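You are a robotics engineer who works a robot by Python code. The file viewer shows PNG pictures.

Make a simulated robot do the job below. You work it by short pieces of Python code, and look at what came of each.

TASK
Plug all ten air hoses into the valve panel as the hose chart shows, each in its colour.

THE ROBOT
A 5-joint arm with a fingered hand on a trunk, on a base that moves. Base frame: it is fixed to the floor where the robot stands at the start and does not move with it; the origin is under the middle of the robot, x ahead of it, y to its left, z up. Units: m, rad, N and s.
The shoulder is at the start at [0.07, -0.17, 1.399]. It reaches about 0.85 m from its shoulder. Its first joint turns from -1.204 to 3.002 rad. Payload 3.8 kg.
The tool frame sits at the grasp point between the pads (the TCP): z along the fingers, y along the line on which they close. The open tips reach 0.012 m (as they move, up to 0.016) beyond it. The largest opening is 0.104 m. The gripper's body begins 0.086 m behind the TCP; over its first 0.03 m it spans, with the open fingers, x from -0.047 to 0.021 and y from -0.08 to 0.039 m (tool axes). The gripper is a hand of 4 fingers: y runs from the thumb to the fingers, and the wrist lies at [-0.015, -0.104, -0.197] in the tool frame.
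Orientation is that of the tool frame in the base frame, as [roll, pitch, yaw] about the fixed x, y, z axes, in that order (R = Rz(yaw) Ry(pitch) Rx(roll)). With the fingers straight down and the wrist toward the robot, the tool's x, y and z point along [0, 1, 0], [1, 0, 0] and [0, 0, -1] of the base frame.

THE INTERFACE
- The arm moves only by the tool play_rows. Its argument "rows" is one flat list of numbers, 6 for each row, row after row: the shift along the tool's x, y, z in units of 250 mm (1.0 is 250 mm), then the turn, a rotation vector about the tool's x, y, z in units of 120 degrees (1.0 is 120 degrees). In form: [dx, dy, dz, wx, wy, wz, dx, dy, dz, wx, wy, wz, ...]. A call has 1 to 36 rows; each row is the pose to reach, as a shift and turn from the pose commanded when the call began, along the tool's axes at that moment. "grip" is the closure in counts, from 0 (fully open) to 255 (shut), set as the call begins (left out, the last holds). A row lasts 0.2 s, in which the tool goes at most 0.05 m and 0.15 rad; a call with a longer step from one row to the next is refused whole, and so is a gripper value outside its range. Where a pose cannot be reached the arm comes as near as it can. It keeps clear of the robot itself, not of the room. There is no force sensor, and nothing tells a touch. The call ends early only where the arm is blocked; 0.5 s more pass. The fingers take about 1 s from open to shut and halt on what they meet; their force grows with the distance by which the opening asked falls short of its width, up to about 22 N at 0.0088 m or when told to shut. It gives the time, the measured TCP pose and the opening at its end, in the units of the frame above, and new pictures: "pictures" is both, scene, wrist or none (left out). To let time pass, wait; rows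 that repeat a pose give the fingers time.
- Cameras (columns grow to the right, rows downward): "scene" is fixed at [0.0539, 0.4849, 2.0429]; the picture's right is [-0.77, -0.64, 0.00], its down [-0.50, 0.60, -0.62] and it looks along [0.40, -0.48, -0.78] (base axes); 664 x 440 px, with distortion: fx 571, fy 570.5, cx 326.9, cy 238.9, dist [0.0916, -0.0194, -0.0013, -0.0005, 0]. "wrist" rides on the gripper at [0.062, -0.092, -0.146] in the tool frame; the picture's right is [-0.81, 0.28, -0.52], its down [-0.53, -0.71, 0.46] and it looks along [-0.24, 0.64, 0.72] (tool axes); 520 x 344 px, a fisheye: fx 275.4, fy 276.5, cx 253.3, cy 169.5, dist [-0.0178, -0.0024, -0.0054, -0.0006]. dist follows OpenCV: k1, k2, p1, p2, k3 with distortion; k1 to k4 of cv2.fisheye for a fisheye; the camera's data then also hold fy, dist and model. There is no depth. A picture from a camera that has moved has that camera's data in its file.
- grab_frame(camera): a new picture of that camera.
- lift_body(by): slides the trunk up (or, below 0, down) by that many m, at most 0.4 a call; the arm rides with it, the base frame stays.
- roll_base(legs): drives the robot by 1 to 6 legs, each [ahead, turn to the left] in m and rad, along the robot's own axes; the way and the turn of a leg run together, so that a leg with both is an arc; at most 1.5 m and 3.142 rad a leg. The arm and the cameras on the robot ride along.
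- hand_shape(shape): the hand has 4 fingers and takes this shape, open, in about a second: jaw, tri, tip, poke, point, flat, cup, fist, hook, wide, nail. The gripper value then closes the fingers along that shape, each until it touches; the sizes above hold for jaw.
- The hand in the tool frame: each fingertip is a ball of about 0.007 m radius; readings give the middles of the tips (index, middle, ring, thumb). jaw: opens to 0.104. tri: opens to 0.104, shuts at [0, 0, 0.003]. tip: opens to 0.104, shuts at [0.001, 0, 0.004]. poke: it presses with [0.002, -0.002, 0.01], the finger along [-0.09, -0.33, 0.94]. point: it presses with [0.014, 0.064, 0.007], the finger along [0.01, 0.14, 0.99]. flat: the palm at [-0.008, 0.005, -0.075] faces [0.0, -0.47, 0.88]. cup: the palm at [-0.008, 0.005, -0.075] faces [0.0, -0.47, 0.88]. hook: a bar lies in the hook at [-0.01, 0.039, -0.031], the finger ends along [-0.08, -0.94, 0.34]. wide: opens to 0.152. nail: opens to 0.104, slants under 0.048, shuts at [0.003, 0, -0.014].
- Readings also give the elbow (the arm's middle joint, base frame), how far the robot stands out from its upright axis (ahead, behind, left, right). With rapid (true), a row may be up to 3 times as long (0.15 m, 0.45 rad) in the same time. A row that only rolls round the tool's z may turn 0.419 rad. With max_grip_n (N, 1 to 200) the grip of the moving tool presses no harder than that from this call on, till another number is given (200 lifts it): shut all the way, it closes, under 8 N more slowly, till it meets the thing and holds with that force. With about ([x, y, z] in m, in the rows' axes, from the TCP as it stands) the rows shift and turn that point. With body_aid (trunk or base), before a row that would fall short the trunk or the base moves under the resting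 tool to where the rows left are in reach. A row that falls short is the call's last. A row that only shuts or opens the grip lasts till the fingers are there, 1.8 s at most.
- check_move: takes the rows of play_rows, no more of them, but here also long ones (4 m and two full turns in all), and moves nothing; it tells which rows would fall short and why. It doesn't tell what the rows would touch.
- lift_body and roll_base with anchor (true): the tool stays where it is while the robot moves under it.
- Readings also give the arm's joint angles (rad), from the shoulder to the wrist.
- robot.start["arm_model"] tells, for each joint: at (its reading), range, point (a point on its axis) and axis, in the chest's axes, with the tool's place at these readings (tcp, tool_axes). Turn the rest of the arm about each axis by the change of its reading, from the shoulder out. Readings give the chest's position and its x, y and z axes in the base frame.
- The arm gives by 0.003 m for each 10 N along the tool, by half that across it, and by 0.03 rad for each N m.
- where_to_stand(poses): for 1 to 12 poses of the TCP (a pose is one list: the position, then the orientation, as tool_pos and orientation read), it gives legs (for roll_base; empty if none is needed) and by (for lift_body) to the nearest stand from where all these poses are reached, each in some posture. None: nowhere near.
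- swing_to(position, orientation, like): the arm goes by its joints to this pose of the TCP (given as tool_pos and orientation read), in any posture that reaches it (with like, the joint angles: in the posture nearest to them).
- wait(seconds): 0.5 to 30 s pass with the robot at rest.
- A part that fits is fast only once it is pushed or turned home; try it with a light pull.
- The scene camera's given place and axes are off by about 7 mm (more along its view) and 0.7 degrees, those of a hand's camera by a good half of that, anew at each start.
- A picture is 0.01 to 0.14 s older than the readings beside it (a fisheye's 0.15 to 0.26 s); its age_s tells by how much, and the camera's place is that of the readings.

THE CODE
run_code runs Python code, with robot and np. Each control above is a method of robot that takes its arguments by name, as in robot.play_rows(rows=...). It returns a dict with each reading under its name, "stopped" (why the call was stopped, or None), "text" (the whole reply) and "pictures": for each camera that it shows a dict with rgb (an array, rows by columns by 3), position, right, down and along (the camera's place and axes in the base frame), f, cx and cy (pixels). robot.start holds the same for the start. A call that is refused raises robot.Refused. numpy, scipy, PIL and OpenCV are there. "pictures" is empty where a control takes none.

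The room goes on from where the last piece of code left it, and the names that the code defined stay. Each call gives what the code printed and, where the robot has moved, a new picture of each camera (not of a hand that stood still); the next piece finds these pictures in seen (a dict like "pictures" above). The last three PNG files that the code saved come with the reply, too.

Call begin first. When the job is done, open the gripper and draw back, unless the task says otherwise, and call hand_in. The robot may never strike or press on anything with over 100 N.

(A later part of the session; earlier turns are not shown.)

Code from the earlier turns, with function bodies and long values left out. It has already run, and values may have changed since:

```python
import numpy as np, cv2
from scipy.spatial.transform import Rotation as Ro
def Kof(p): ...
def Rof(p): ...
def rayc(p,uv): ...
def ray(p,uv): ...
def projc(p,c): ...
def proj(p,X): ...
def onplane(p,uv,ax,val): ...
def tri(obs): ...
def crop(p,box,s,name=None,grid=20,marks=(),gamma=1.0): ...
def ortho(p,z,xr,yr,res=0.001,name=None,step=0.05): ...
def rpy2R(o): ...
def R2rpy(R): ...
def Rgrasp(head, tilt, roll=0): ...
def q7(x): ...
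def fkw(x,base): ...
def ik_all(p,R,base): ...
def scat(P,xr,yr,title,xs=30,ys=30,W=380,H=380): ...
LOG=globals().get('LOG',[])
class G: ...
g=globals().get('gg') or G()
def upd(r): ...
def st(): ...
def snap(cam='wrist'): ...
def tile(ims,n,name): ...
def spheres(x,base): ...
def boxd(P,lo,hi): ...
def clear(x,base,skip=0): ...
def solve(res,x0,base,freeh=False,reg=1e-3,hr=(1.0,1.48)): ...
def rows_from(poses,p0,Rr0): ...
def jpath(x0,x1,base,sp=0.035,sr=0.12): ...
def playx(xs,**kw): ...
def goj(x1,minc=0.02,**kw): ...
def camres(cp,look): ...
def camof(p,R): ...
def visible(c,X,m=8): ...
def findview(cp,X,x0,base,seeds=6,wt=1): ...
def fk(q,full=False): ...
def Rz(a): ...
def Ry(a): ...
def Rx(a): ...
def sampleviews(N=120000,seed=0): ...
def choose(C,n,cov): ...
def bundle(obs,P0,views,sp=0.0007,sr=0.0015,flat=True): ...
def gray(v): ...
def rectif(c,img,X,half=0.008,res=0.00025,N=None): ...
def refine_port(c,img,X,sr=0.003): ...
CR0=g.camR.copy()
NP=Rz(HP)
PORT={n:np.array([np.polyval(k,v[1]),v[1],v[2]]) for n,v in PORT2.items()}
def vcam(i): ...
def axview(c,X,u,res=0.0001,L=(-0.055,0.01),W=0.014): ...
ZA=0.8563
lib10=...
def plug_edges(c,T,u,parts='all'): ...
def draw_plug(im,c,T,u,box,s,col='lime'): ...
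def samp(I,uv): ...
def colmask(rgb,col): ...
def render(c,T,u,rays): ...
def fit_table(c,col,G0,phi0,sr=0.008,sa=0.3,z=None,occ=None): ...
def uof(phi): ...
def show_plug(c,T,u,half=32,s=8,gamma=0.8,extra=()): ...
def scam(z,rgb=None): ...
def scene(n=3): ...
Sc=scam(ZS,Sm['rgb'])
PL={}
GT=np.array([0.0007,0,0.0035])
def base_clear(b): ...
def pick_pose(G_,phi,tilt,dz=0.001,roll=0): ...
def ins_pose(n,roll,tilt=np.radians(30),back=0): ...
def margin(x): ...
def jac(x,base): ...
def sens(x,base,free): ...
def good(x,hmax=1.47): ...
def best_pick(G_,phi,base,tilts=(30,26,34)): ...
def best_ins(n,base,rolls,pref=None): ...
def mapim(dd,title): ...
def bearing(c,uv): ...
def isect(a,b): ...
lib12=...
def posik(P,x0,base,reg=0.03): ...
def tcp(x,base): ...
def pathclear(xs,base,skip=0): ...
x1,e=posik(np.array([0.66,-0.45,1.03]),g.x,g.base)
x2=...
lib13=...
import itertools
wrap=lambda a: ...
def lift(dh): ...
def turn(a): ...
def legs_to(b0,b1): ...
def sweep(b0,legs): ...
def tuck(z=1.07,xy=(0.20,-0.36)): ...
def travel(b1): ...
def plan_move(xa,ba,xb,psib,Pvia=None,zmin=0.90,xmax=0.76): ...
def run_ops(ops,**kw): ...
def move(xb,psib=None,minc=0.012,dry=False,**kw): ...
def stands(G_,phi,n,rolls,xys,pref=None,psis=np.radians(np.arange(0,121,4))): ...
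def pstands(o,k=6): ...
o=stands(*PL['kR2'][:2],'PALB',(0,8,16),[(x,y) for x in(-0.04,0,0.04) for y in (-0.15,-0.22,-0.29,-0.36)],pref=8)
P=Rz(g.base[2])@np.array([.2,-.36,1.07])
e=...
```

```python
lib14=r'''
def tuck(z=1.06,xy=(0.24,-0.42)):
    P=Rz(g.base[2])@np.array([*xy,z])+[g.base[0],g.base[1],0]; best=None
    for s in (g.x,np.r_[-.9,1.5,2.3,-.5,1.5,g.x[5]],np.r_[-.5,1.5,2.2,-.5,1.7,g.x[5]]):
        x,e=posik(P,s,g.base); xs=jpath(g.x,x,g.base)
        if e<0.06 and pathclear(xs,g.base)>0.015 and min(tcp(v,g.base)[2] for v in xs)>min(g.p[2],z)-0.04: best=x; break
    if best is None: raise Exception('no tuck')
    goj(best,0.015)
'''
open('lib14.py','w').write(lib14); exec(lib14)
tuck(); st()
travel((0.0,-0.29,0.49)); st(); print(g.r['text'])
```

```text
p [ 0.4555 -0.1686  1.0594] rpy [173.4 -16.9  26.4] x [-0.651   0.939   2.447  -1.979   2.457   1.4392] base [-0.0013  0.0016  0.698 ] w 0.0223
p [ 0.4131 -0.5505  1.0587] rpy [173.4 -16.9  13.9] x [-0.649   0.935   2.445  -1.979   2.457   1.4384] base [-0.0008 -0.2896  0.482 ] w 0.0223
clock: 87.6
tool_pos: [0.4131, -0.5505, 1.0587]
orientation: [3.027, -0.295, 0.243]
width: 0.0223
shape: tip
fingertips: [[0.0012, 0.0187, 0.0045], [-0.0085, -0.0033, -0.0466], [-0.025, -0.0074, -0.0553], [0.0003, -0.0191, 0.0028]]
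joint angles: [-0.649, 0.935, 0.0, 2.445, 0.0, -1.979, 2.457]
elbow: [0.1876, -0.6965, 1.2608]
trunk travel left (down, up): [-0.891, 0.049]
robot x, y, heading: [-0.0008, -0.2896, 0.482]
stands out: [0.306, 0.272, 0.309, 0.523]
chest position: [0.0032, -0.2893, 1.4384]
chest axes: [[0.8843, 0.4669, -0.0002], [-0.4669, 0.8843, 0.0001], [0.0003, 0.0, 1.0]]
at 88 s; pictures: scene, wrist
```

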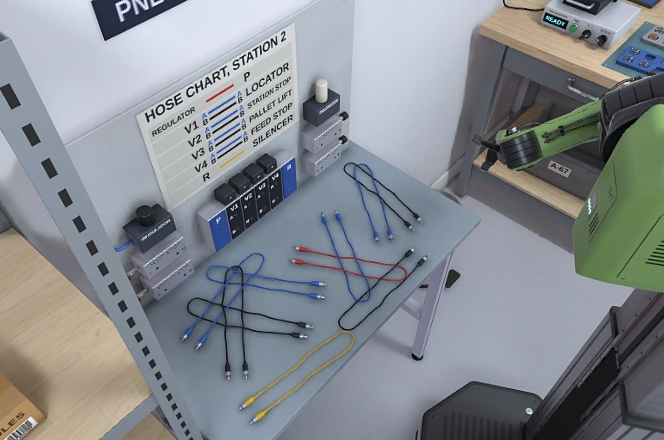

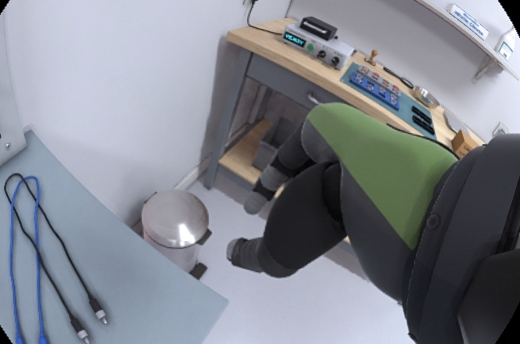

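```python
print(onplane(Sc,(461,195),2,0),onplane(Sc,(480,25),2,0.9),onplane(Sc,(640,95),2,0.9))
lib15=r'''
CN=np.array([0.062,-0.092,-0.146])
def look(wait=True):
    """wrist picture with the best pose estimate (tool reading and camera reading averaged)"""
    if wait: upd(robot.wait(seconds=0.5))
    v=robot.grab_frame(camera='wrist')['pictures']['wrist']
    R2=Rof(v)@CR0.T; R=Ro.from_matrix([g.R,R2]).mean().as_matrix(); p=(g.p+v['position']-R@CN)/2
    g.pe,g.Re=p,R
    c=camof(p,R); c['rgb']=v['rgb']; c['tp']=p; c['tR']=R; g.c=c; return c
def offs():
    """model-to-true offset at the present posture"""
    pm,Rm=fkw(g.x,g.base); return g.pe-pm,g.Re@Rm.T
def pick_ik(G_,phi,x0,dz=0.001,freeh=True,tilt=np.radians(30),off=None):
    dp,dR=off or (np.zeros(3),np.eye(3)); P=np.array([G_[0],G_[1],ZA+dz])
    def res(p,R):
        p=p+dp; R=dR@R; e=Ro.from_matrix(R@Rgrasp(phi,tilt).T).as_rotvec()@Rz(phi)
        return np.r_[(p+R@GT-P)*1000,e[0]*60,e[1]*8,e[2]*40]
    x,e=solve(res,x0,g.base,freeh,reg=0.05); r=res(*fkw(x,g.base))
    return x,np.r_[r[:3],np.degrees(r[3:]/[60,8,40])]
def hover(G_,phi,up=0.04,psi=None,grip=150):
    b=np.array([g.base[0],g.base[1],g.base[2] if psi is None else psi]); v=best_pick(G_,phi,b)
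    if v is None: raise Exception('no pick here')
    x=v[1].copy(); x[5]+=up+0.06; dh=max(0,x[5]-1.485); x[5]-=dh
    upd(robot.play_rows(rows=[0]*6,grip=grip))
    move(x,b[2]); lift(-(0.06-dh)); g.xp=v[1]
'''
open('lib15.py','w').write(lib15); exec(lib15)
G_,phi,col=PL['kR2']
hover(G_,phi); st()
c=look(); G1,p1=fit_table(c,col,G_,phi,sr=0.006); print(G1,np.degrees(p1))
show_plug(c,G1+.026*uof(p1),uof(p1),half=50).save('a.png')
```

```text
[ 0.7704 -1.3881  0.    ] [ 0.8447 -1.306   0.9   ] [ 0.2608 -1.2732  0.9   ]
move taltaltaltaltaltal clear 0.073 box [ 0.41 -0.55  0.93] [ 0.52 -0.44  1.07]
p [ 0.5265 -0.4534  0.8991] rpy [-180.   -30.1  162.8] x [-0.894   1.997   1.424   1.038   1.677   1.1955] base [-0.0008 -0.2896  0.484 ] w 0.0422
[ 0.5499 -0.4567  0.8563] 112.21727823235437
at 106 s; pictures: scene, wrist, a.png
```

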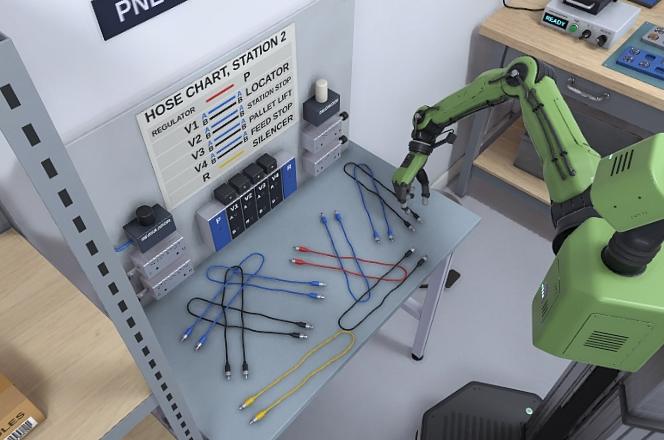

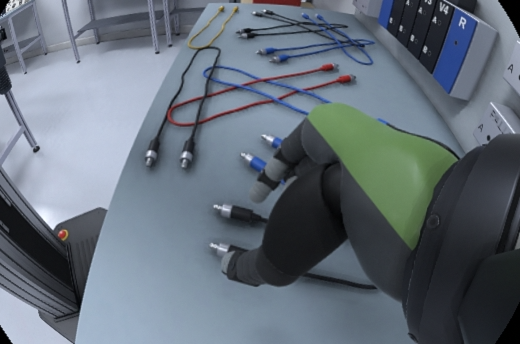

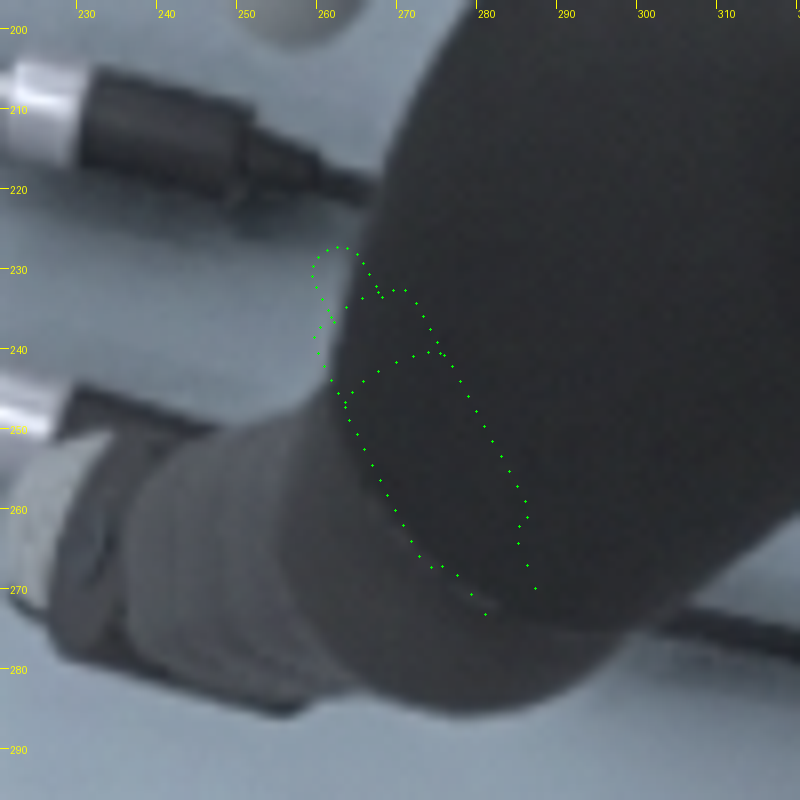

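```python
upd(robot.play_rows(rows=[0]*6,grip=0)); c=look()
crop(c,(180,110,360,344),4,'a.png',grid=10,gamma=.7)
```

```text
at 111 s; pictures: scene, wrist, a.png
```

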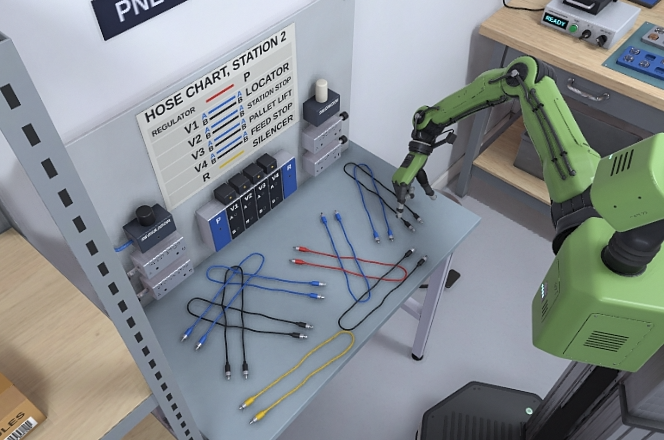

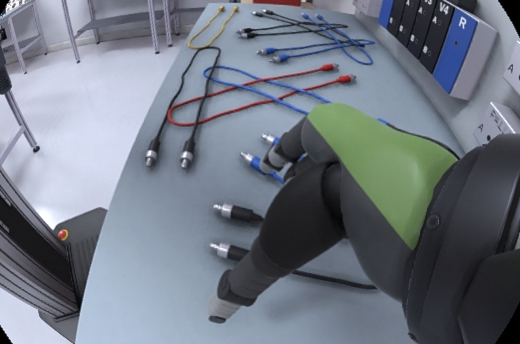

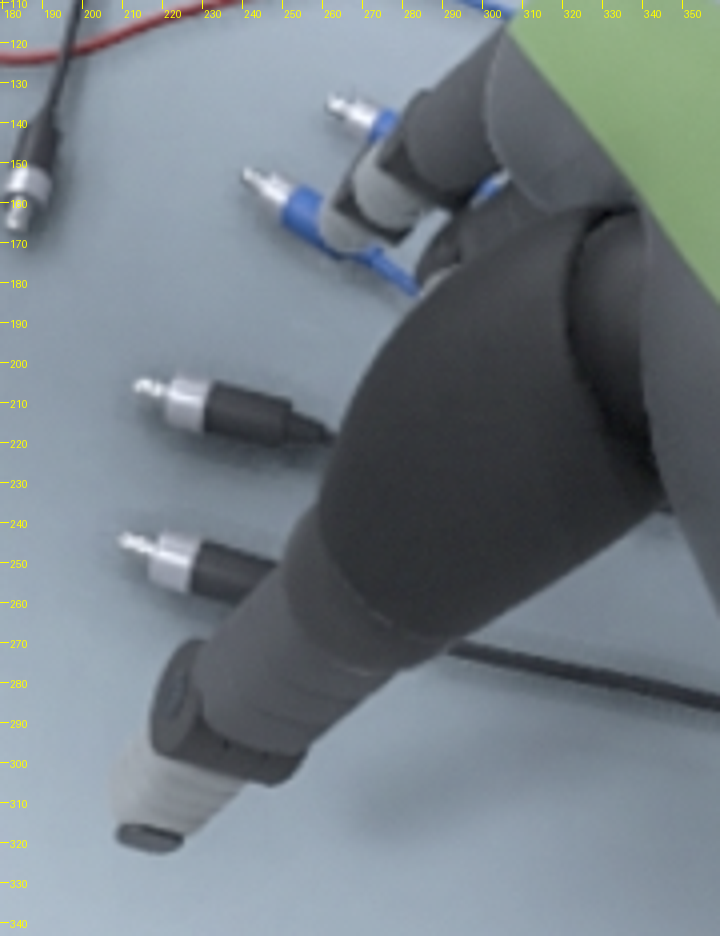

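```python
lib16=r'''
OCC0=np.zeros((344,520),np.uint8)
cv2.fillPoly(OCC0,[np.array([(304,113),(328,98),(400,120),(460,145),(520,125),(520,344),(400,344),(395,305),(345,243),(292,274),(258,299),(228,322),(205,324),(204,303),(215,278),(225,268),(247,250),(257,232),(264,205),(281,184),(278,174),(259,176),(256,160),(282,131)])],1)
def sidehover(G_,phi,back=0.032,up=0.04):
    P=np.array([G_[0],G_[1],ZA+up])-back*uof(phi)
    def res(p,R):
        e=Ro.from_matrix(R@Rgrasp(phi,np.radians(30)).T).as_rotvec(); return np.r_[(p+R@GT-P)*1000,e*20]
    return solve(res,g.x,g.base,reg=0.5)[0]
'''
open('lib16.py','w').write(lib16); exec(lib16)
x=sidehover(G_,phi); print(x-g.x); goj(x,0.01); c=look(); st()
G1,p1=fit_table(c,col,G_,phi,sr=0.004,occ=OCC0); print(G1,np.degrees(p1))
show_plug(c,G1+.026*uof(p1),uof(p1),half=40).save('a.png')
```

```text
[-0.0072  0.0282 -0.0565 -0.0419  0.0052  0.    ]
p [ 0.5579 -0.464   0.8987] rpy [-177.9  -25.3  159.6] x [-0.899   2.021   1.368   0.997   1.681   1.1955] base [-0.0008 -0.2896  0.484 ] w 0.0998
[ 0.5226 -0.4579  0.8563] 160.56745596545318
at 113 s; pictures: scene, wrist, a.png
```

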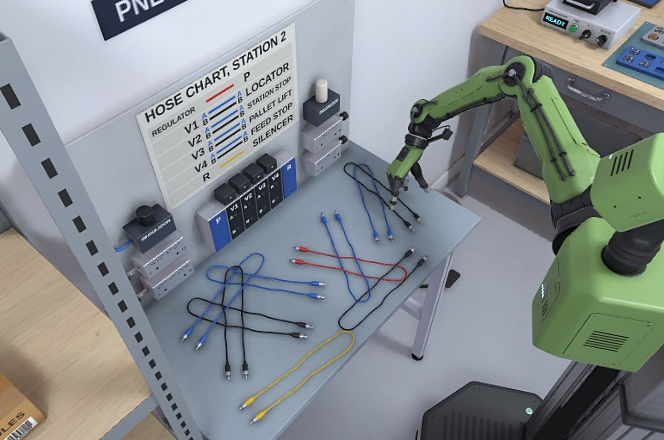

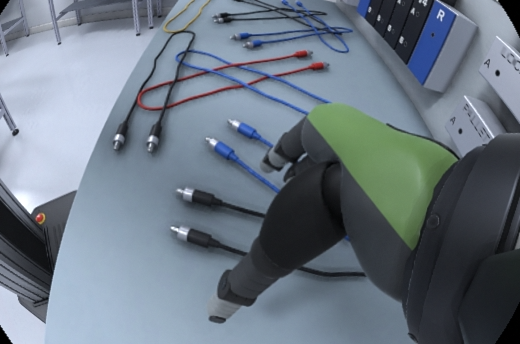

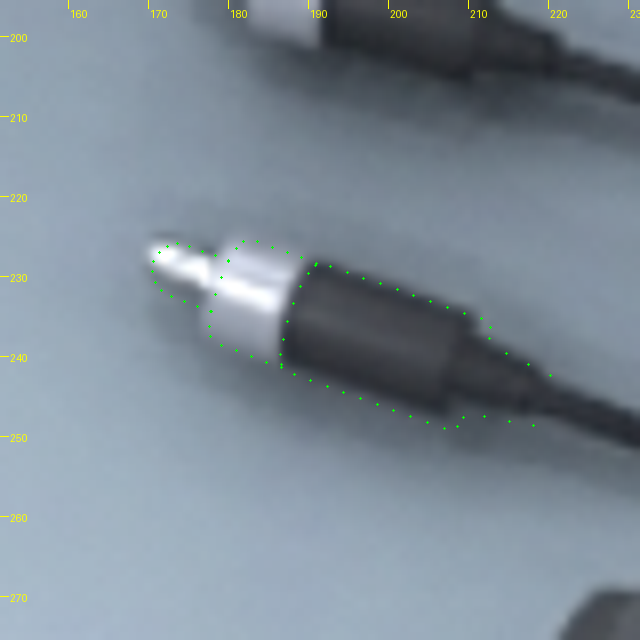

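```python
lib17=r'''
def edge_score(c,I,T,u,occ=None,wl=(1,1,1,.7,1.5,1,.7),cap=25.):
    P,Q,L=plug_edges(c,T,u); a=proj(c,P); n=proj(c,Q)-a; n/=np.linalg.norm(n,axis=1)[:,None]+1e-9
    d=np.linalg.norm(samp(I,(a+.6*n)*3+1)-samp(I,(a-.6*n)*3+1),axis=1)/1.73
    return (np.array(wl)[L]*cap*np.tanh(d/cap)*(1 if occ is None else occ)),a,L
def prep(c): return cv2.resize(cv2.GaussianBlur(c['rgb'].astype(np.float32),(0,0),0.5),None,fx=3,fy=3,interpolation=cv2.INTER_CUBIC)
def nm(cost,n,step=1.):
    from scipy.optimize import minimize
    return minimize(cost,np.zeros(n),method='Nelder-Mead',options=dict(initial_simplex=np.r_[np.zeros((1,n)),np.eye(n)*step],xatol=.01,fatol=.05)).x
def edge_table(c,G_,phi,OCC=None,z=None):
    I=prep(c); _,a,L=edge_score(c,I,G_+.026*uof(phi),uof(phi)); a=np.clip(a.round().astype(int),0,[c['rgb'].shape[1]-1,c['rgb'].shape[0]-1])
    occ=None if OCC is None else (OCC[a[:,1],a[:,0]]==0)
    f=lambda v:(G_+np.array([v[0],v[1],0])*.0005,phi+v[2]*.03)
    def cost(v):
        Gv,pv=f(v); s,_,_=edge_score(c,I,Gv+.026*uof(pv),uof(pv)); 
        if occ is not None and len(occ)==len(s): s=s*occ
        return -s.sum()+3*(v**2).sum()
    return f(nm(cost,3))
def fine(x,grip=None,n=None,**kw):
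    x=np.r_[x[:5],g.x[5]]; xs=jpath(g.x,x,g.base,0.004,0.03)
    if grip is not None: kw['grip']=grip
    return playx(xs,**kw)
def tipz(): return [round(float((g.pe+g.Re@np.array(g.r['fingertips'][i]))[2]),4) for i in (0,3)]
def descend(G_,phi,up=0.008,grip=188):
    x,e=pick_ik(G_,phi,np.r_[g.x[:5],g.x[5]-(g.p[2]-0.858)],off=offs()); print('pick ik',x,e.round(1))
    if np.abs(e[:3]).max()>.5 or abs(e[3])>2.5 or abs(e[4])>7 or abs(e[5])>4: raise Exception('poor ik')
    xs=jpath(g.x,np.r_[x[:5],g.x[5]],g.base,0.015,0.08); playx(xs,grip=grip); upd(robot.wait(seconds=.5))
    lift(x[5]+up-g.x[5]); return look()
'''
open('lib17.py','w').write(lib17); exec(lib17)
G2,p2=edge_table(c,G1,p1,OCC0); print(G2,np.degrees(p2))
i1=show_plug(c,G2+.026*uof(p2),uof(p2),half=40)
c=descend(G2,p2); st(); print(tipz(),g.Re.T@(G2-g.pe))
tile([i1,show_plug(c,G2+.026*uof(p2),uof(p2),half=40)],2,'a.png')
```

```text
[ 0.5221 -0.4572  0.8563] 161.90455092941517
pick ik [-0.9111  1.9752  1.4281  1.0184  1.6613  1.167 ] [ 0. -0. -0.  0. -0.  0.]
p [ 0.5236 -0.4599  0.8678] rpy [-179.7  -30.   161.8] x [-0.915   1.976   1.426   1.019   1.658   1.1752] base [-0.0008 -0.2896  0.484 ] w 0.0268
[0.8642, 0.8647] [-0.0041  0.002   0.0108]
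at 116 s; pictures: scene, wrist, a.png
```

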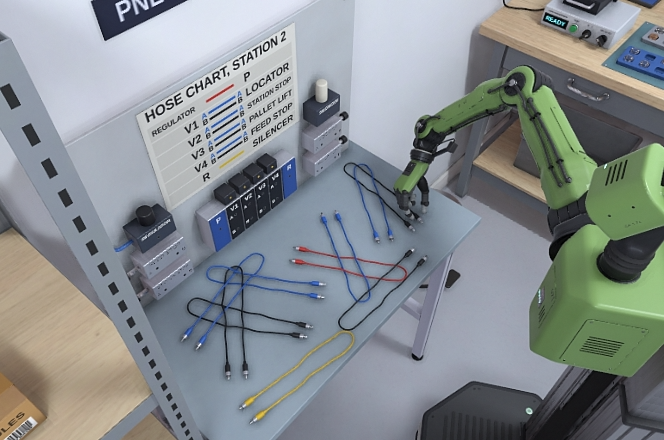

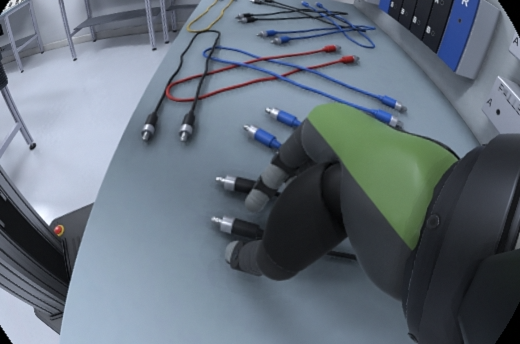

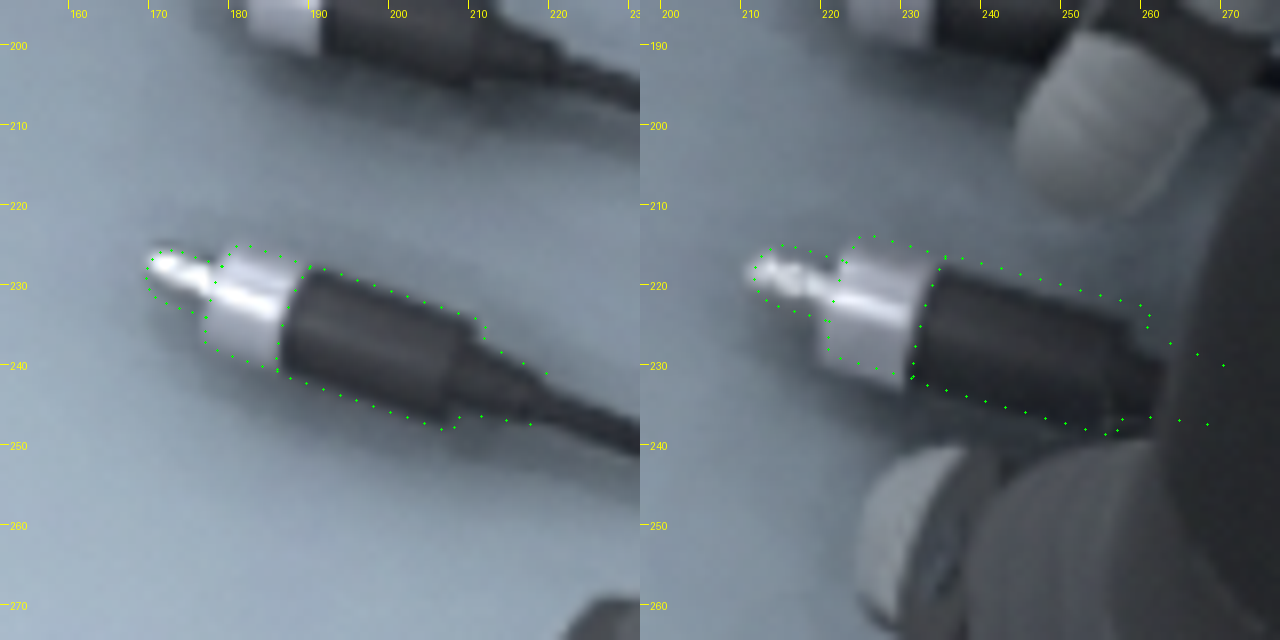

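```python
lib10=lib10.replace('-.0353','-.0347').replace('-.0345','-.034'); open('lib10.py','w').write(lib10); exec(lib10)
lib18=r'''
OCC1=np.zeros((344,520),np.uint8)
cv2.fillPoly(OCC1,[np.array([(304,113),(328,98),(400,120),(460,145),(520,125),(520,344),(400,344),(395,305),(345,243),(292,284),(240,275),(222,263),(223,247),(234,238),(260,237),(263,213),(250,214),(242,201),(256,178),(282,138)])],1)
def settle(G_,phi,dz=0.0005):
    x,e=pick_ik(G_,phi,np.r_[g.x[:5],g.x[5]-0.008],dz=dz,off=offs()); print('settle',(x-g.x).round(4),e.round(1))
    fine(x); lift(x[5]-g.x[5]); return look()
'''
open('lib18.py','w').write(lib18); exec(lib18)
G3,p3=fit_table(c,col,G2,p2,sr=0.002,sa=.05,occ=OCC1); G3,p3=edge_table(c,G3,p3,OCC1); print(G3,np.degrees(p3))
i1=show_plug(c,G3+.026*uof(p3),uof(p3),half=36,s=6)
c=settle(G3,p3); print(tipz(),g.Re.T@(G3-g.pe),g.r['fingertips'])
i2=show_plug(c,G3+.026*uof(p3),uof(p3),half=36,s=6)
upd(robot.play_rows(rows=[0]*6*5,grip=255,max_grip_n=8)); c=look(); print(g.r['width'],g.r['fingertips'],tipz())
i3=show_plug(c,G3+.026*uof(p3),uof(p3),half=36,s=6)
tile([i1,i2,i3],3,'a.png')
```

```text
[ 0.5213 -0.4584  0.8563] 162.4266095432353
settle [ 0.0028  0.0035 -0.0021  0.009  -0.0035 -0.0105] [-0.  0.  0.  0.  0. -0.]
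[0.8588, 0.8611] [-0.0004 -0.0008  0.0067] [[0.0001, 0.0201, 0.004], [-0.0085, -0.005, -0.0471], [-0.0248, -0.0067, -0.0554], [0.0016, -0.0225, 0.0025]]
0.003 [[0.0016, 0.0086, 0.0054], [-0.0091, -0.0044, -0.0543], [-0.0247, -0.0067, -0.0618], [0.0008, -0.0132, 0.0026]] [0.8587, 0.8608]
at 119 s; pictures: scene, wrist, a.png
```

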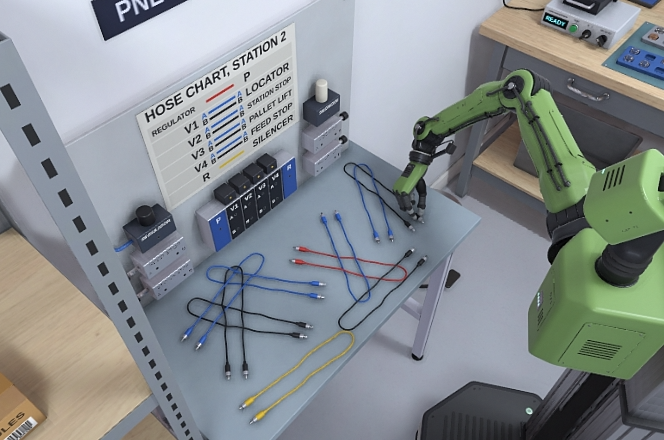

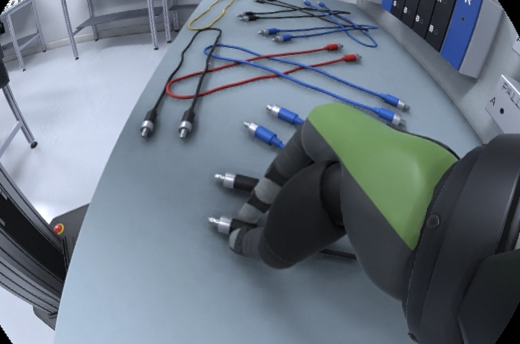

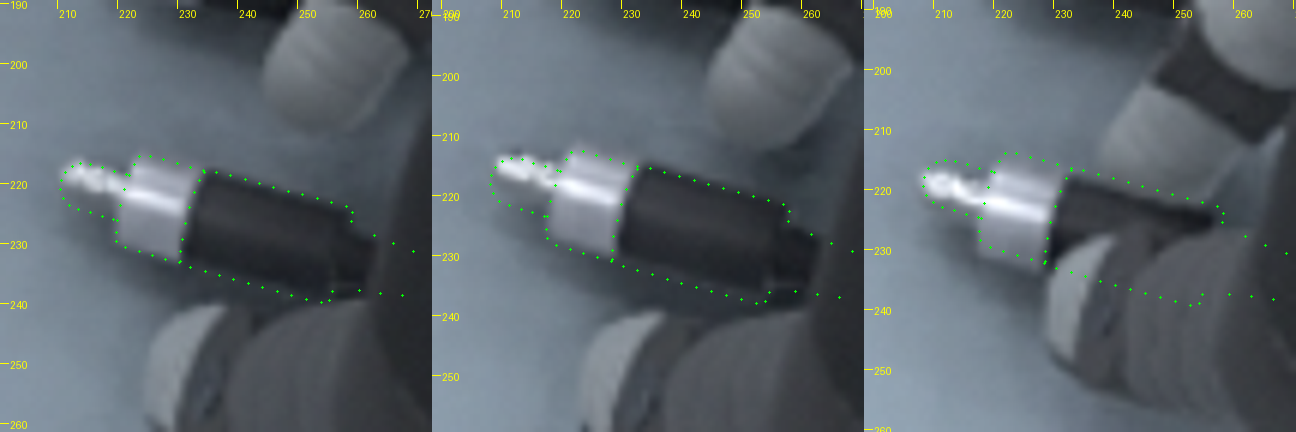

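```python
for l in LOG[-9:]: print(l['clock'],l['tool_pos'],l['chest position'],l['trunk travel left (down, up)'],l['joint angles'],l['width'],l['stopped'])
print(g.r['text'])
```

```text
113.6 [0.5227, -0.4574, 0.888] [0.0024, -0.2895, 1.1955] [-0.648, 0.292] [-0.913, 1.977, 0.0, 1.428, 0.0, 1.018, 1.66] 0.0542 None
114.2 [0.523, -0.4576, 0.8883] [0.0024, -0.2895, 1.1955] [-0.648, 0.292] [-0.913, 1.977, 0.0, 1.426, 0.0, 1.018, 1.66] 0.0303 None
115.1 [0.5237, -0.4598, 0.8682] [0.0019, -0.2892, 1.1751] [-0.627, 0.313] [-0.915, 1.977, 0.0, 1.426, 0.0, 1.019, 1.66] 0.0268 None
115.6 [0.5236, -0.4599, 0.8678] [0.0021, -0.2893, 1.1752] [-0.627, 0.313] [-0.915, 1.976, 0.0, 1.426, 0.0, 1.019, 1.658] 0.0268 None
116.2 [0.5236, -0.4582, 0.8701] [0.0022, -0.2893, 1.1751] [-0.627, 0.313] [-0.913, 1.983, 0.0, 1.424, 0.0, 1.026, 1.658] 0.0268 None
116.8 [0.5244, -0.4584, 0.8621] [0.0013, -0.2893, 1.1651] [-0.617, 0.323] [-0.911, 1.984, 0.0, 1.421, 0.0, 1.031, 1.662] 0.0275 None
117.3 [0.5243, -0.4584, 0.8621] [0.0014, -0.2892, 1.1654] [-0.617, 0.323] [-0.911, 1.986, 0.0, 1.421, 0.0, 1.031, 1.662] 0.0287 None
118.8 [0.5239, -0.4572, 0.8624] [0.0015, -0.289, 1.1654] [-0.617, 0.323] [-0.909, 1.984, 0.0, 1.422, 0.0, 1.031, 1.66] 0.0034 None
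119.3 [0.5238, -0.4572, 0.8624] [0.0016, -0.2889, 1.1654] [-0.617, 0.323] [-0.909, 1.984, 0.0, 1.422, 0.0, 1.031, 1.66] 0.003 None
clock: 119.3
tool_pos: [0.5238, -0.4572, 0.8624]
orientation: [-3.139, -0.525, 2.836]
width: 0.003
shape: tip
fingertips: [[0.0016, 0.0086, 0.0054], [-0.0091, -0.0044, -0.0543], [-0.0247, -0.0067, -0.0618], [0.0008, -0.0132, 0.0026]]
joint angles: [-0.909, 1.984, 0.0, 1.422, 0.0, 1.031, 1.66]
elbow: [0.3998, -0.6243, 1.2231]
trunk travel left (down, up): [-0.617, 0.323]
robot x, y, heading: [-0.0008, -0.2896, 0.484]
stands out: [0.465, 0.272, 0.309, 0.607]
chest position: [0.0016, -0.2889, 1.1654]
chest axes: [[0.884, 0.4676, 0.0004], [-0.4676, 0.884, -0.0004], [-0.0006, 0.0002, 1.0]]
at 119 s; pictures: none, as the robot has not moved
```

```python
ims=[]
def hcrop(c,s=6,box=(196,186,268,258)): return crop(c,box,s,grid=10,gamma=.75)
ims.append(hcrop(c)); 
upd(robot.play_rows(rows=[0]*6*3,grip=255,max_grip_n=20)); c=look(); print(g.r['width'],g.r['fingertips'],tipz()); ims.append(hcrop(c))
cg=c
lift(0.004); c=look(); print(g.p,g.r['width'],g.r['fingertips'],tipz()); ims.append(hcrop(c))
lift(0.03); c=look(); print(g.p,g.r['width'],g.r['fingertips'],tipz()); ims.append(hcrop(c))
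tile(ims,4,'a.png')
```

```text
0.0022 [[0.001, 0.0076, 0.0051], [-0.0092, -0.0012, -0.0595], [-0.0258, -0.0047, -0.0644], [0.0014, -0.0111, 0.0033]] [0.8586, 0.8604]
[ 0.5232 -0.4586  0.8637] 0.0014 [[0.001, 0.0076, 0.0051], [-0.0086, -0.0032, -0.0591], [-0.0255, -0.0034, -0.0658], [-0.0002, -0.0123, 0.0036]] [0.8601, 0.8608]
[ 0.5243 -0.4573  0.8941] 0.002 [[0.001, 0.0076, 0.0051], [-0.0086, -0.0032, -0.0591], [-0.0255, -0.0034, -0.0658], [0.0016, -0.0111, 0.0021]] [0.8901, 0.8931]
at 124 s; pictures: scene, wrist, a.png
```

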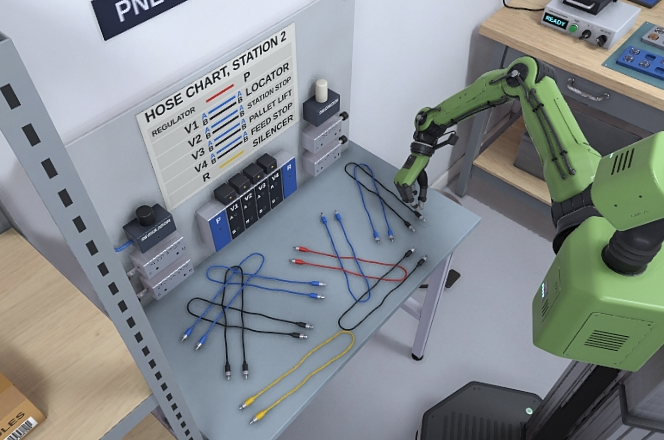

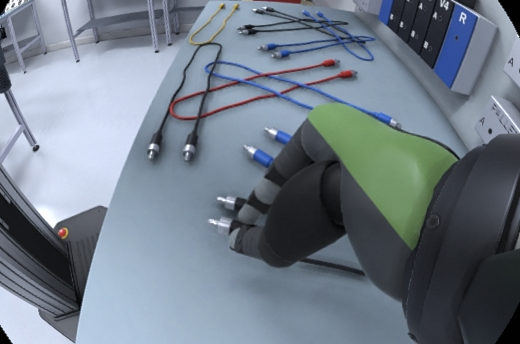

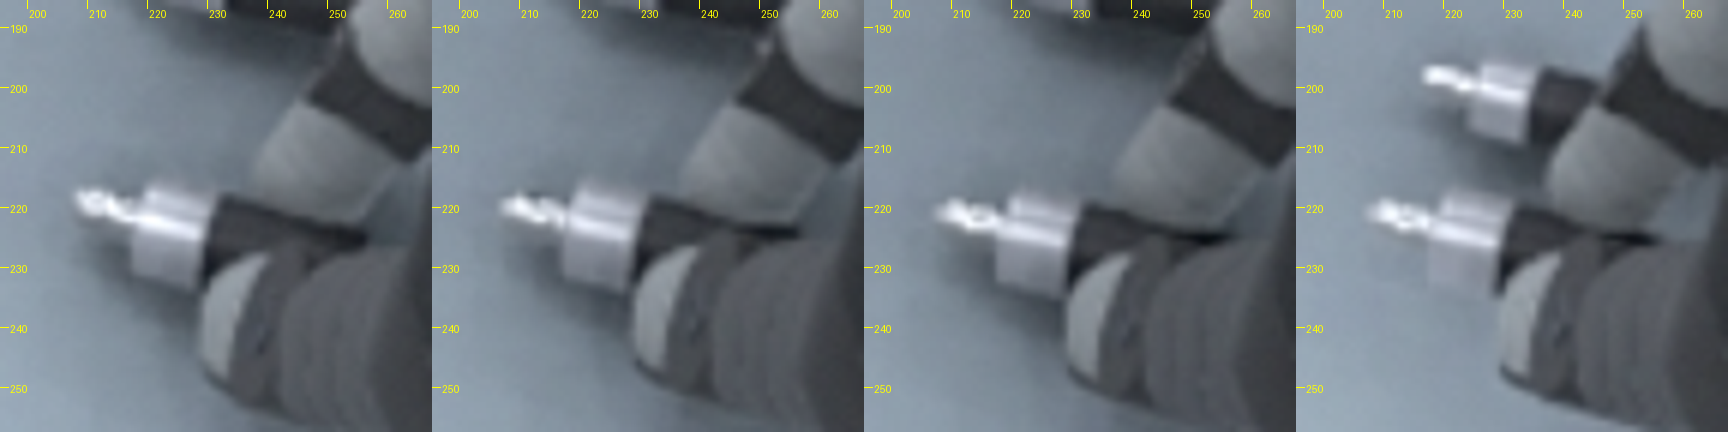

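```python
lib19=r'''
OCC2=np.zeros((344,520),np.uint8)
cv2.fillPoly(OCC2,[np.array([(304,113),(520,125),(520,344),(240,344),(227,250),(227,236),(231,228),(238,224),(258,222),(262,205),(282,138)])],1)
def tcam(c):
    t=camof(np.zeros(3),np.eye(3)); t['rgb']=c['rgb']; return t
def hand_fit(c,Gh,uh,sy=0.0004,syaw=0.03,spitch=0.2,sz=0.001,sx=0.003,wide=False):
    """plug pose in the tool frame; Gh is the sleeve middle"""
    t=tcam(c); I=prep(t); ey=np.cross(np.cross(uh,[0,1,0]),uh); ey/=np.linalg.norm(ey); ez=np.cross(uh,ey)
    def f(v):
        u=Ro.from_rotvec(ey*v[3]*.03+ez*v[4]*.03).apply(uh); return Gh+(uh*v[0]+ey*v[1]+ez*v[2])*.0005,u
    sg=np.array([sx/.0005,sy/.0005,sz/.0005,spitch/.03,syaw/.03])
    def cost(v):
        G_,u=f(v); s,a,L=edge_score(t,I,G_+.026*u,u,wl=(1,1,.8,0,1.6,1,0),cap=18.); a=np.clip(a.round().astype(int),0,[519,343])
        return -(s*(OCC2[a[:,1],a[:,0]]==0))[L!=6].sum()+6*((v/sg)**2).sum()
    R_=(-6,-3,0,3,6) if wide else (-2,0,2)
    st_=sorted([np.array([a,0,b,p,0.]) for a in R_ for b in (-2,0,2) for p in (np.arange(-14,15,2) if wide else (-4,-2,0,2,4))],key=cost)[:3]
    vs=[v0+nm(lambda v:cost(v+v0),5) for v0 in st_]; v=min(vs,key=cost); G_,u=f(v)
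    return G_,u
def hdesc(G_,u): return 'G %s tilt %.1f yaw %.1f tip %s'%((G_*1000).round(1),np.degrees(np.arctan2(u[2],u[0])),np.degrees(np.arcsin(u[1])),((G_+.026*u)*1000).round(1))
def hshow(c,G_,u,s=9):
    t=tcam(c); box=(196,194,256,250); im=crop(t,box,s,grid=10,gamma=.75); draw_plug(im,t,G_+.026*u,u,box,s); return im
def held_on_table(c,G_,phi):
    G4,p4=G_,phi
    I=prep(c); f=lambda v:(G_+np.array([v[0],v[1],0])*.0005,phi+v[2]*.03)
    def cost(v):
        Gv,pv=f(v); s,a,L=edge_score(c,I,Gv+.026*uof(pv),uof(pv),wl=(1,1,.8,0,1.6,1,0),cap=18.); a=np.clip(a.round().astype(int),0,[519,343])
        return -(s*(OCC2[a[:,1],a[:,0]]==0)).sum()+0.3*(v**2).sum()
    st_=sorted([np.array([a,b,p],float) for a in range(-6,7,2) for b in range(-6,7,2) for p in(-3,0,3)],key=cost)[:3]
    v=min([v0+nm(lambda v:cost(v+v0),3) for v0 in st_],key=cost); G4,p4=f(v)
    return c['tR'].T@(G4-c['tp']),c['tR'].T@uof(p4)
'''
open('lib19.py','w').write(lib19); exec(lib19)
Gh0,uh0=held_on_table(cg,G3,p3); print(hdesc(Gh0,uh0))
Gh,uh=hand_fit(c,Gh0,uh0); print(hdesc(Gh,uh))
tile([hshow(cg,Gh0,uh0),hshow(c,Gh,uh)],2,'a.png')
```

```text
G [-0.3 -2.6  7. ] tilt 30.0 yaw -3.7 tip [22.1 -4.3 20. ]
G [-0.7 -2.6  6.4] tilt 31.7 yaw -3.9 tip [21.4 -4.4 20. ]
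at 124 s; pictures: a.png
```

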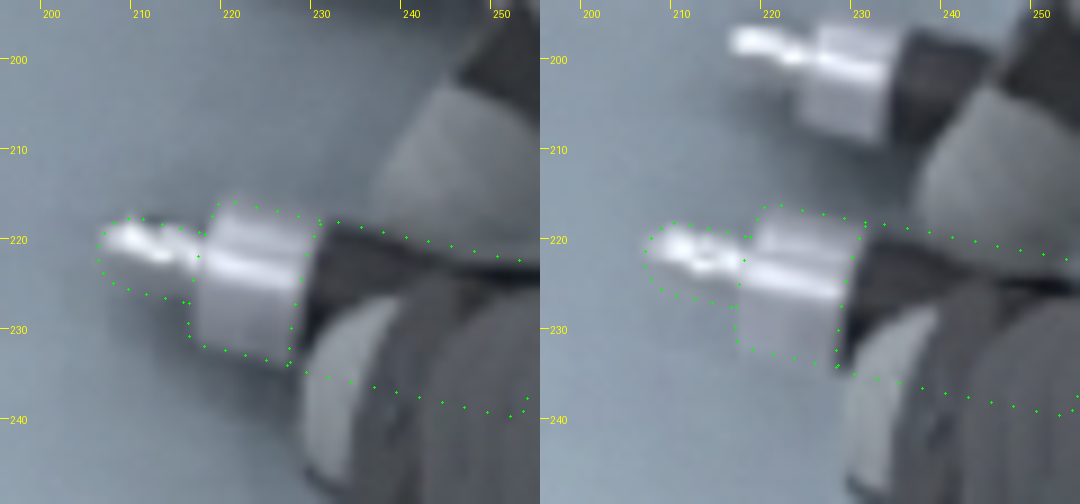

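```python
lib20=r'''
def rollof(R):
    y=NP.T@R[:,1]; return np.arctan2(-y[2],-y[1])
def ins_ik(n,back,x0,base=None,roll=None,off=None,d=(0,0),lean=(0,0)):
    base=g.base if base is None else base
    dp,dR=off or (np.zeros(3),np.eye(3)); P=PORT[n]+NP@np.array([-back,d[0],d[1]]); a=NP@np.array([1,lean[0],lean[1]]); a/=np.linalg.norm(a); Th=g.Gh+.026*g.uh
    def res(p,R):
        p=p+dp; R=dR@R; r=np.r_[(p+R@Th-P)*1000,(R@g.uh-a)*100]
        return r if roll is None else np.r_[r,(rollof(R)-roll)*5]
    x,e=solve(res,x0,base,roll is not None,reg=0.02,hr=(1.1,1.482)); p,R=fkw(x,base)
    return x,np.linalg.norm(res(p,R)[:6]),np.degrees(rollof(R))
def plan_ins(n,roll,psis=None,span=10):
    o=[]
    for psi in (np.radians(np.arange(0,121,2)) if psis is None else psis):
        b=np.array([g.base[0],g.base[1],psi])
        if base_clear(b)<0.01: continue
        v=best_ins(n,b,(roll,roll-span/2,roll+span/2,roll-span,roll+span),roll)
        if not v: continue
        x,e,r=ins_ik(n,0,v[1],b,np.radians(roll))
        if e>0.3 or abs(r-roll)>span or margin(x)<0.08: continue
        xp,ep,rp=ins_ik(n,0.055,x,b); xq,eq,rq=ins_ik(n,-0.014,x,b)
        if ep>2 or eq>0.3: continue
        sj,sf=sens(x,b,NP[:,0])
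        o.append((abs(r-roll)*.06+sj*.05+sf*.1+abs(rq-r)*.1+max(0,.2-min(margin(x),margin(xp)+.05))*5+abs(psi-g.base[2])*1.0+max(0,x[5]-1.44)*10,psi,x,xp,(round(rp),round(r,1),round(rq,1))))
    o.sort(key=lambda a:a[0]); return o
def tipw(c=None):
    p,R=(g.pe,g.Re) if c is None else (c['tp'],c['tR']); return p+R@(g.Gh+.026*g.uh),R@g.uh
def rel(n,c=None):
    T,u=tipw(c); e=NP.T@(T-PORT[n]); a=NP.T@u; return e,np.degrees(a[1:])
'''
open('lib20.py','w').write(lib20); exec(lib20)
g.Gh,g.uh=Gh,uh
o=plan_ins('PALB',8)
for a in o[:4]: print(round(a[0],2),round(a[1],2),a[2],a[4])
lift(0.07); move(o[0][3],o[0][1]); c=look(); st(); print(g.r['fingertips'])
Gh,uh=hand_fit(c,g.Gh,g.uh,wide=True); print(hdesc(Gh,uh)); hshow(c,Gh,uh).save('a.png')
```

```text
1.01 0.73 [ 0.3367  0.7511  1.2447 -1.5887  2.3577  1.3266] (5, np.float64(8.0), np.float64(9.1))
1.08 0.77 [ 0.2931  0.7429  1.1375 -1.4721  2.415   1.3687] (5, np.float64(8.0), np.float64(9.1))
1.17 0.8 [ 0.2674  0.7378  1.0326 -1.3707  2.4596  1.4018] (5, np.float64(8.0), np.float64(9.1))
1.19 0.7 [ 0.4187  0.7686  1.3633 -1.7444  2.2722  1.2638] (4, np.float64(8.0), np.float64(9.2))
move tallatlattaltal clear 0.058 box [ 0.52 -0.48  0.92] [ 0.71 -0.41  0.96]
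p [ 0.7129 -0.4334  0.932 ] rpy [-174.5  -31.2   -8.3] x [ 0.159  0.766  1.513 -1.751  2.447  1.325] base [ 0.0059 -0.2861  0.738 ] w 0.0
[[0.0019, 0.0017, 0.0043], [-0.0093, -0.002, -0.0588], [-0.0255, -0.0034, -0.0658], [-0.0034, -0.0044, 0.0025]]
G [ 1.6 -2.6  7.3] tilt 25.5 yaw -4.3 tip [25.  -4.6 18.4]
at 144 s; pictures: scene, wrist, a.png
```

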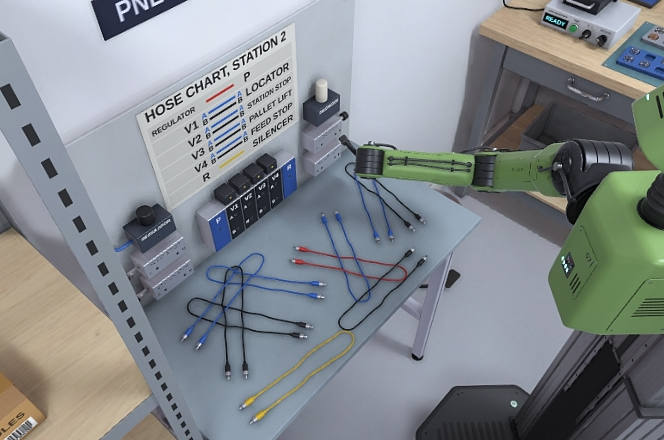

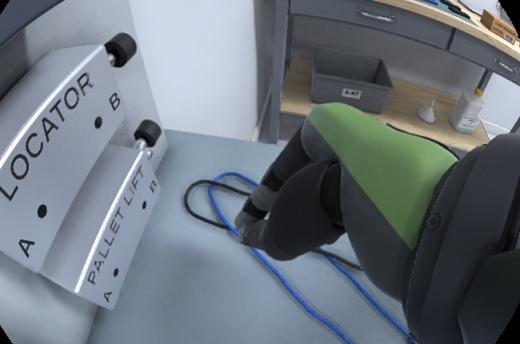

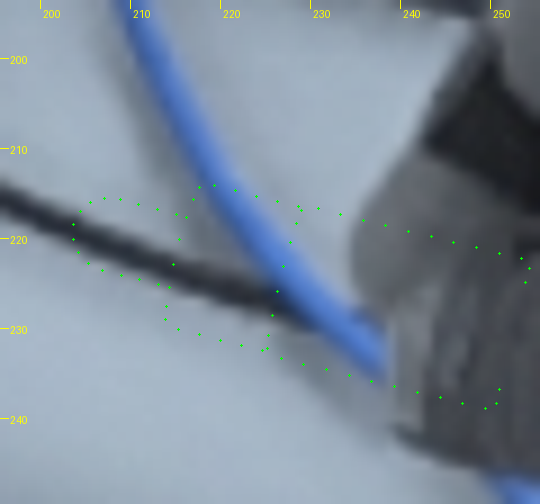

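```python
for l in LOG[-20:]: print(l['clock'],l['tool_pos'],np.degrees(l['orientation']).round(0),l['width'],l['fingertips'][0],l['fingertips'][3])
Sc=scene(); ortho(Sc,ZA,(0.38,0.88),(-0.6,-0.1),0.0008,'a.png')
```

```text
122.0 [0.5232, -0.4586, 0.8637] [-180.  -30.  162.] 0.0014 [0.001, 0.0076, 0.0051] [-0.0002, -0.0123, 0.0036]
123.1 [0.5234, -0.4579, 0.8928] [-180.  -30.  162.] 0.0015 [0.001, 0.0076, 0.0051] [-0.0002, -0.0123, 0.0036]
123.7 [0.5243, -0.4573, 0.8941] [-180.  -30.  162.] 0.002 [0.001, 0.0076, 0.0051] [0.0016, -0.0111, 0.0021]
126.0 [0.5237, -0.458, 0.9618] [-180.  -30.  162.] 0.0 [0.0019, 0.0017, 0.0043] [-0.0034, -0.0044, 0.0025]
126.7 [0.5327, -0.4292, 0.963] [-180.  -30.  165.] 0.0 [0.0019, 0.0017, 0.0043] [-0.0034, -0.0044, 0.0025]
128.1 [0.5637, -0.4534, 0.9432] [173. -33. 141.] 0.0 [0.0019, 0.0017, 0.0043] [-0.0034, -0.0044, 0.0025]
129.0 [0.5646, -0.4527, 0.9537] [173. -34. 142.] 0.0 [0.0019, 0.0017, 0.0043] [-0.0034, -0.0044, 0.0025]
129.9 [0.5644, -0.4546, 0.9672] [173. -34. 142.] 0.0 [0.0019, 0.0017, 0.0043] [-0.0034, -0.0044, 0.0025]
131.2 [0.5956, -0.4769, 0.9465] [174. -38. 120.] 0.0 [0.0019, 0.0017, 0.0043] [-0.0034, -0.0044, 0.0025]
131.9 [0.6041, -0.4493, 0.9467] [174. -38. 122.] 0.0 [0.0019, 0.0017, 0.0043] [-0.0034, -0.0044, 0.0025]
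132.7 [0.6037, -0.4504, 0.956] [174. -38. 122.] 0.0 [0.0019, 0.0017, 0.0043] [-0.0034, -0.0044, 0.0025]
135.2 [0.6315, -0.4766, 0.9423] [163. -14.  71.] 0.0 [0.0019, 0.0017, 0.0043] [-0.0034, -0.0044, 0.0025]
136.2 [0.641, -0.4451, 0.9411] [163. -14.  74.] 0.0 [0.0019, 0.0017, 0.0043] [-0.0034, -0.0044, 0.0025]
137.2 [0.6493, -0.4076, 0.9427] [163. -14.  78.] 0.0 [0.0019, 0.0017, 0.0043] [-0.0034, -0.0044, 0.0025]
139.2 [0.677, -0.436, 0.9245] [172. -32.  36.] 0.0 [0.0019, 0.0017, 0.0043] [-0.0034, -0.0044, 0.0025]
139.8 [0.6772, -0.436, 0.9349] [172. -32.  36.] 0.0 [0.0019, 0.0017, 0.0043] [-0.0034, -0.0044, 0.0025]
140.6 [0.6834, -0.4044, 0.9367] [172. -32.  39.] 0.0 [0.0019, 0.0017, 0.0043] [-0.0034, -0.0044, 0.0025]
142.6 [0.7139, -0.4343, 0.9176] [-175.  -31.   -8.] 0.0 [0.0019, 0.0017, 0.0043] [-0.0034, -0.0044, 0.0025]
143.5 [0.7129, -0.4335, 0.9316] [-175.  -31.   -8.] 0.0 [0.0019, 0.0017, 0.0043] [-0.0034, -0.0044, 0.0025]
144.0 [0.7129, -0.4334, 0.932] [-174.  -31.   -8.] 0.0 [0.0019, 0.0017, 0.0043] [-0.0034, -0.0044, 0.0025]
at 144 s; pictures: a.png
```

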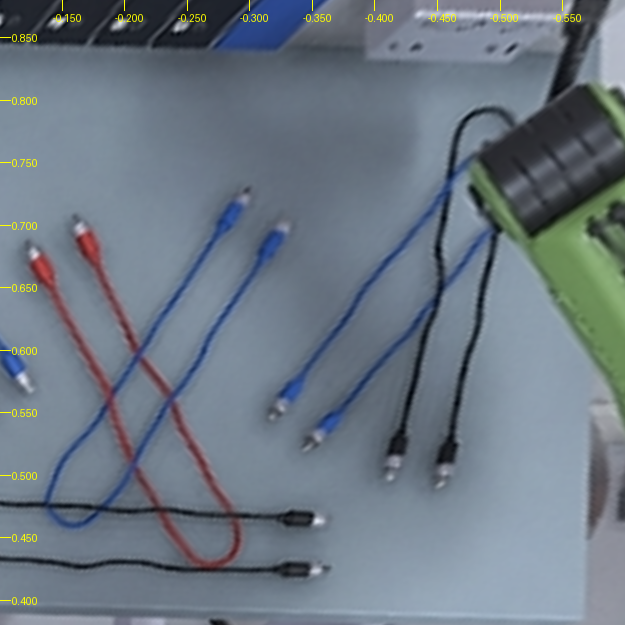

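```python
lift(0.08); x,e=posik(np.array([0.62,-0.43,1.0]),g.x,g.base); goj(x)
ims=[];CS={}
for sh,gr in [('tip',200),('nail',200),('nail',240),('fist',255)]:
    upd(robot.hand_shape(shape=sh)); upd(robot.play_rows(rows=[0]*6,grip=gr,max_grip_n=200)); c=look(); t=tcam(c); CS[sh,gr]=t
    ims.append(crop(t,(210,110,360,300),4,grid=10,gamma=.55,marks=[tuple(proj(t,np.array(f))) for f in g.r['fingertips']])); print(sh,g.r['fingertips'],g.r['width'])
upd(robot.hand_shape(shape='nail'))
tile(ims[:3],3,'a.png')
```

```text
tip [[0.0006, 0.018, 0.0041], [-0.0081, -0.0037, -0.0467], [-0.0247, -0.0072, -0.0543], [0.0, -0.0189, 0.0032]] 0.0217
nail [[0.0026, 0.0178, -0.0144], [-0.0094, -0.0035, -0.0466], [-0.0249, -0.0074, -0.0551], [0.0019, -0.0191, -0.0153]] 0.0221
nail [[0.003, 0.0114, -0.014], [-0.0094, -0.0035, -0.0466], [-0.0252, -0.0075, -0.0559], [0.001, -0.011, -0.0146]] 0.0069
fist [[0.0066, -0.0062, -0.0576], [-0.0102, -0.0061, -0.0574], [-0.025, -0.0099, -0.0634], [0.0189, 0.0176, -0.0203]] 0.0001
at 161 s; pictures: scene, wrist, a.png
```

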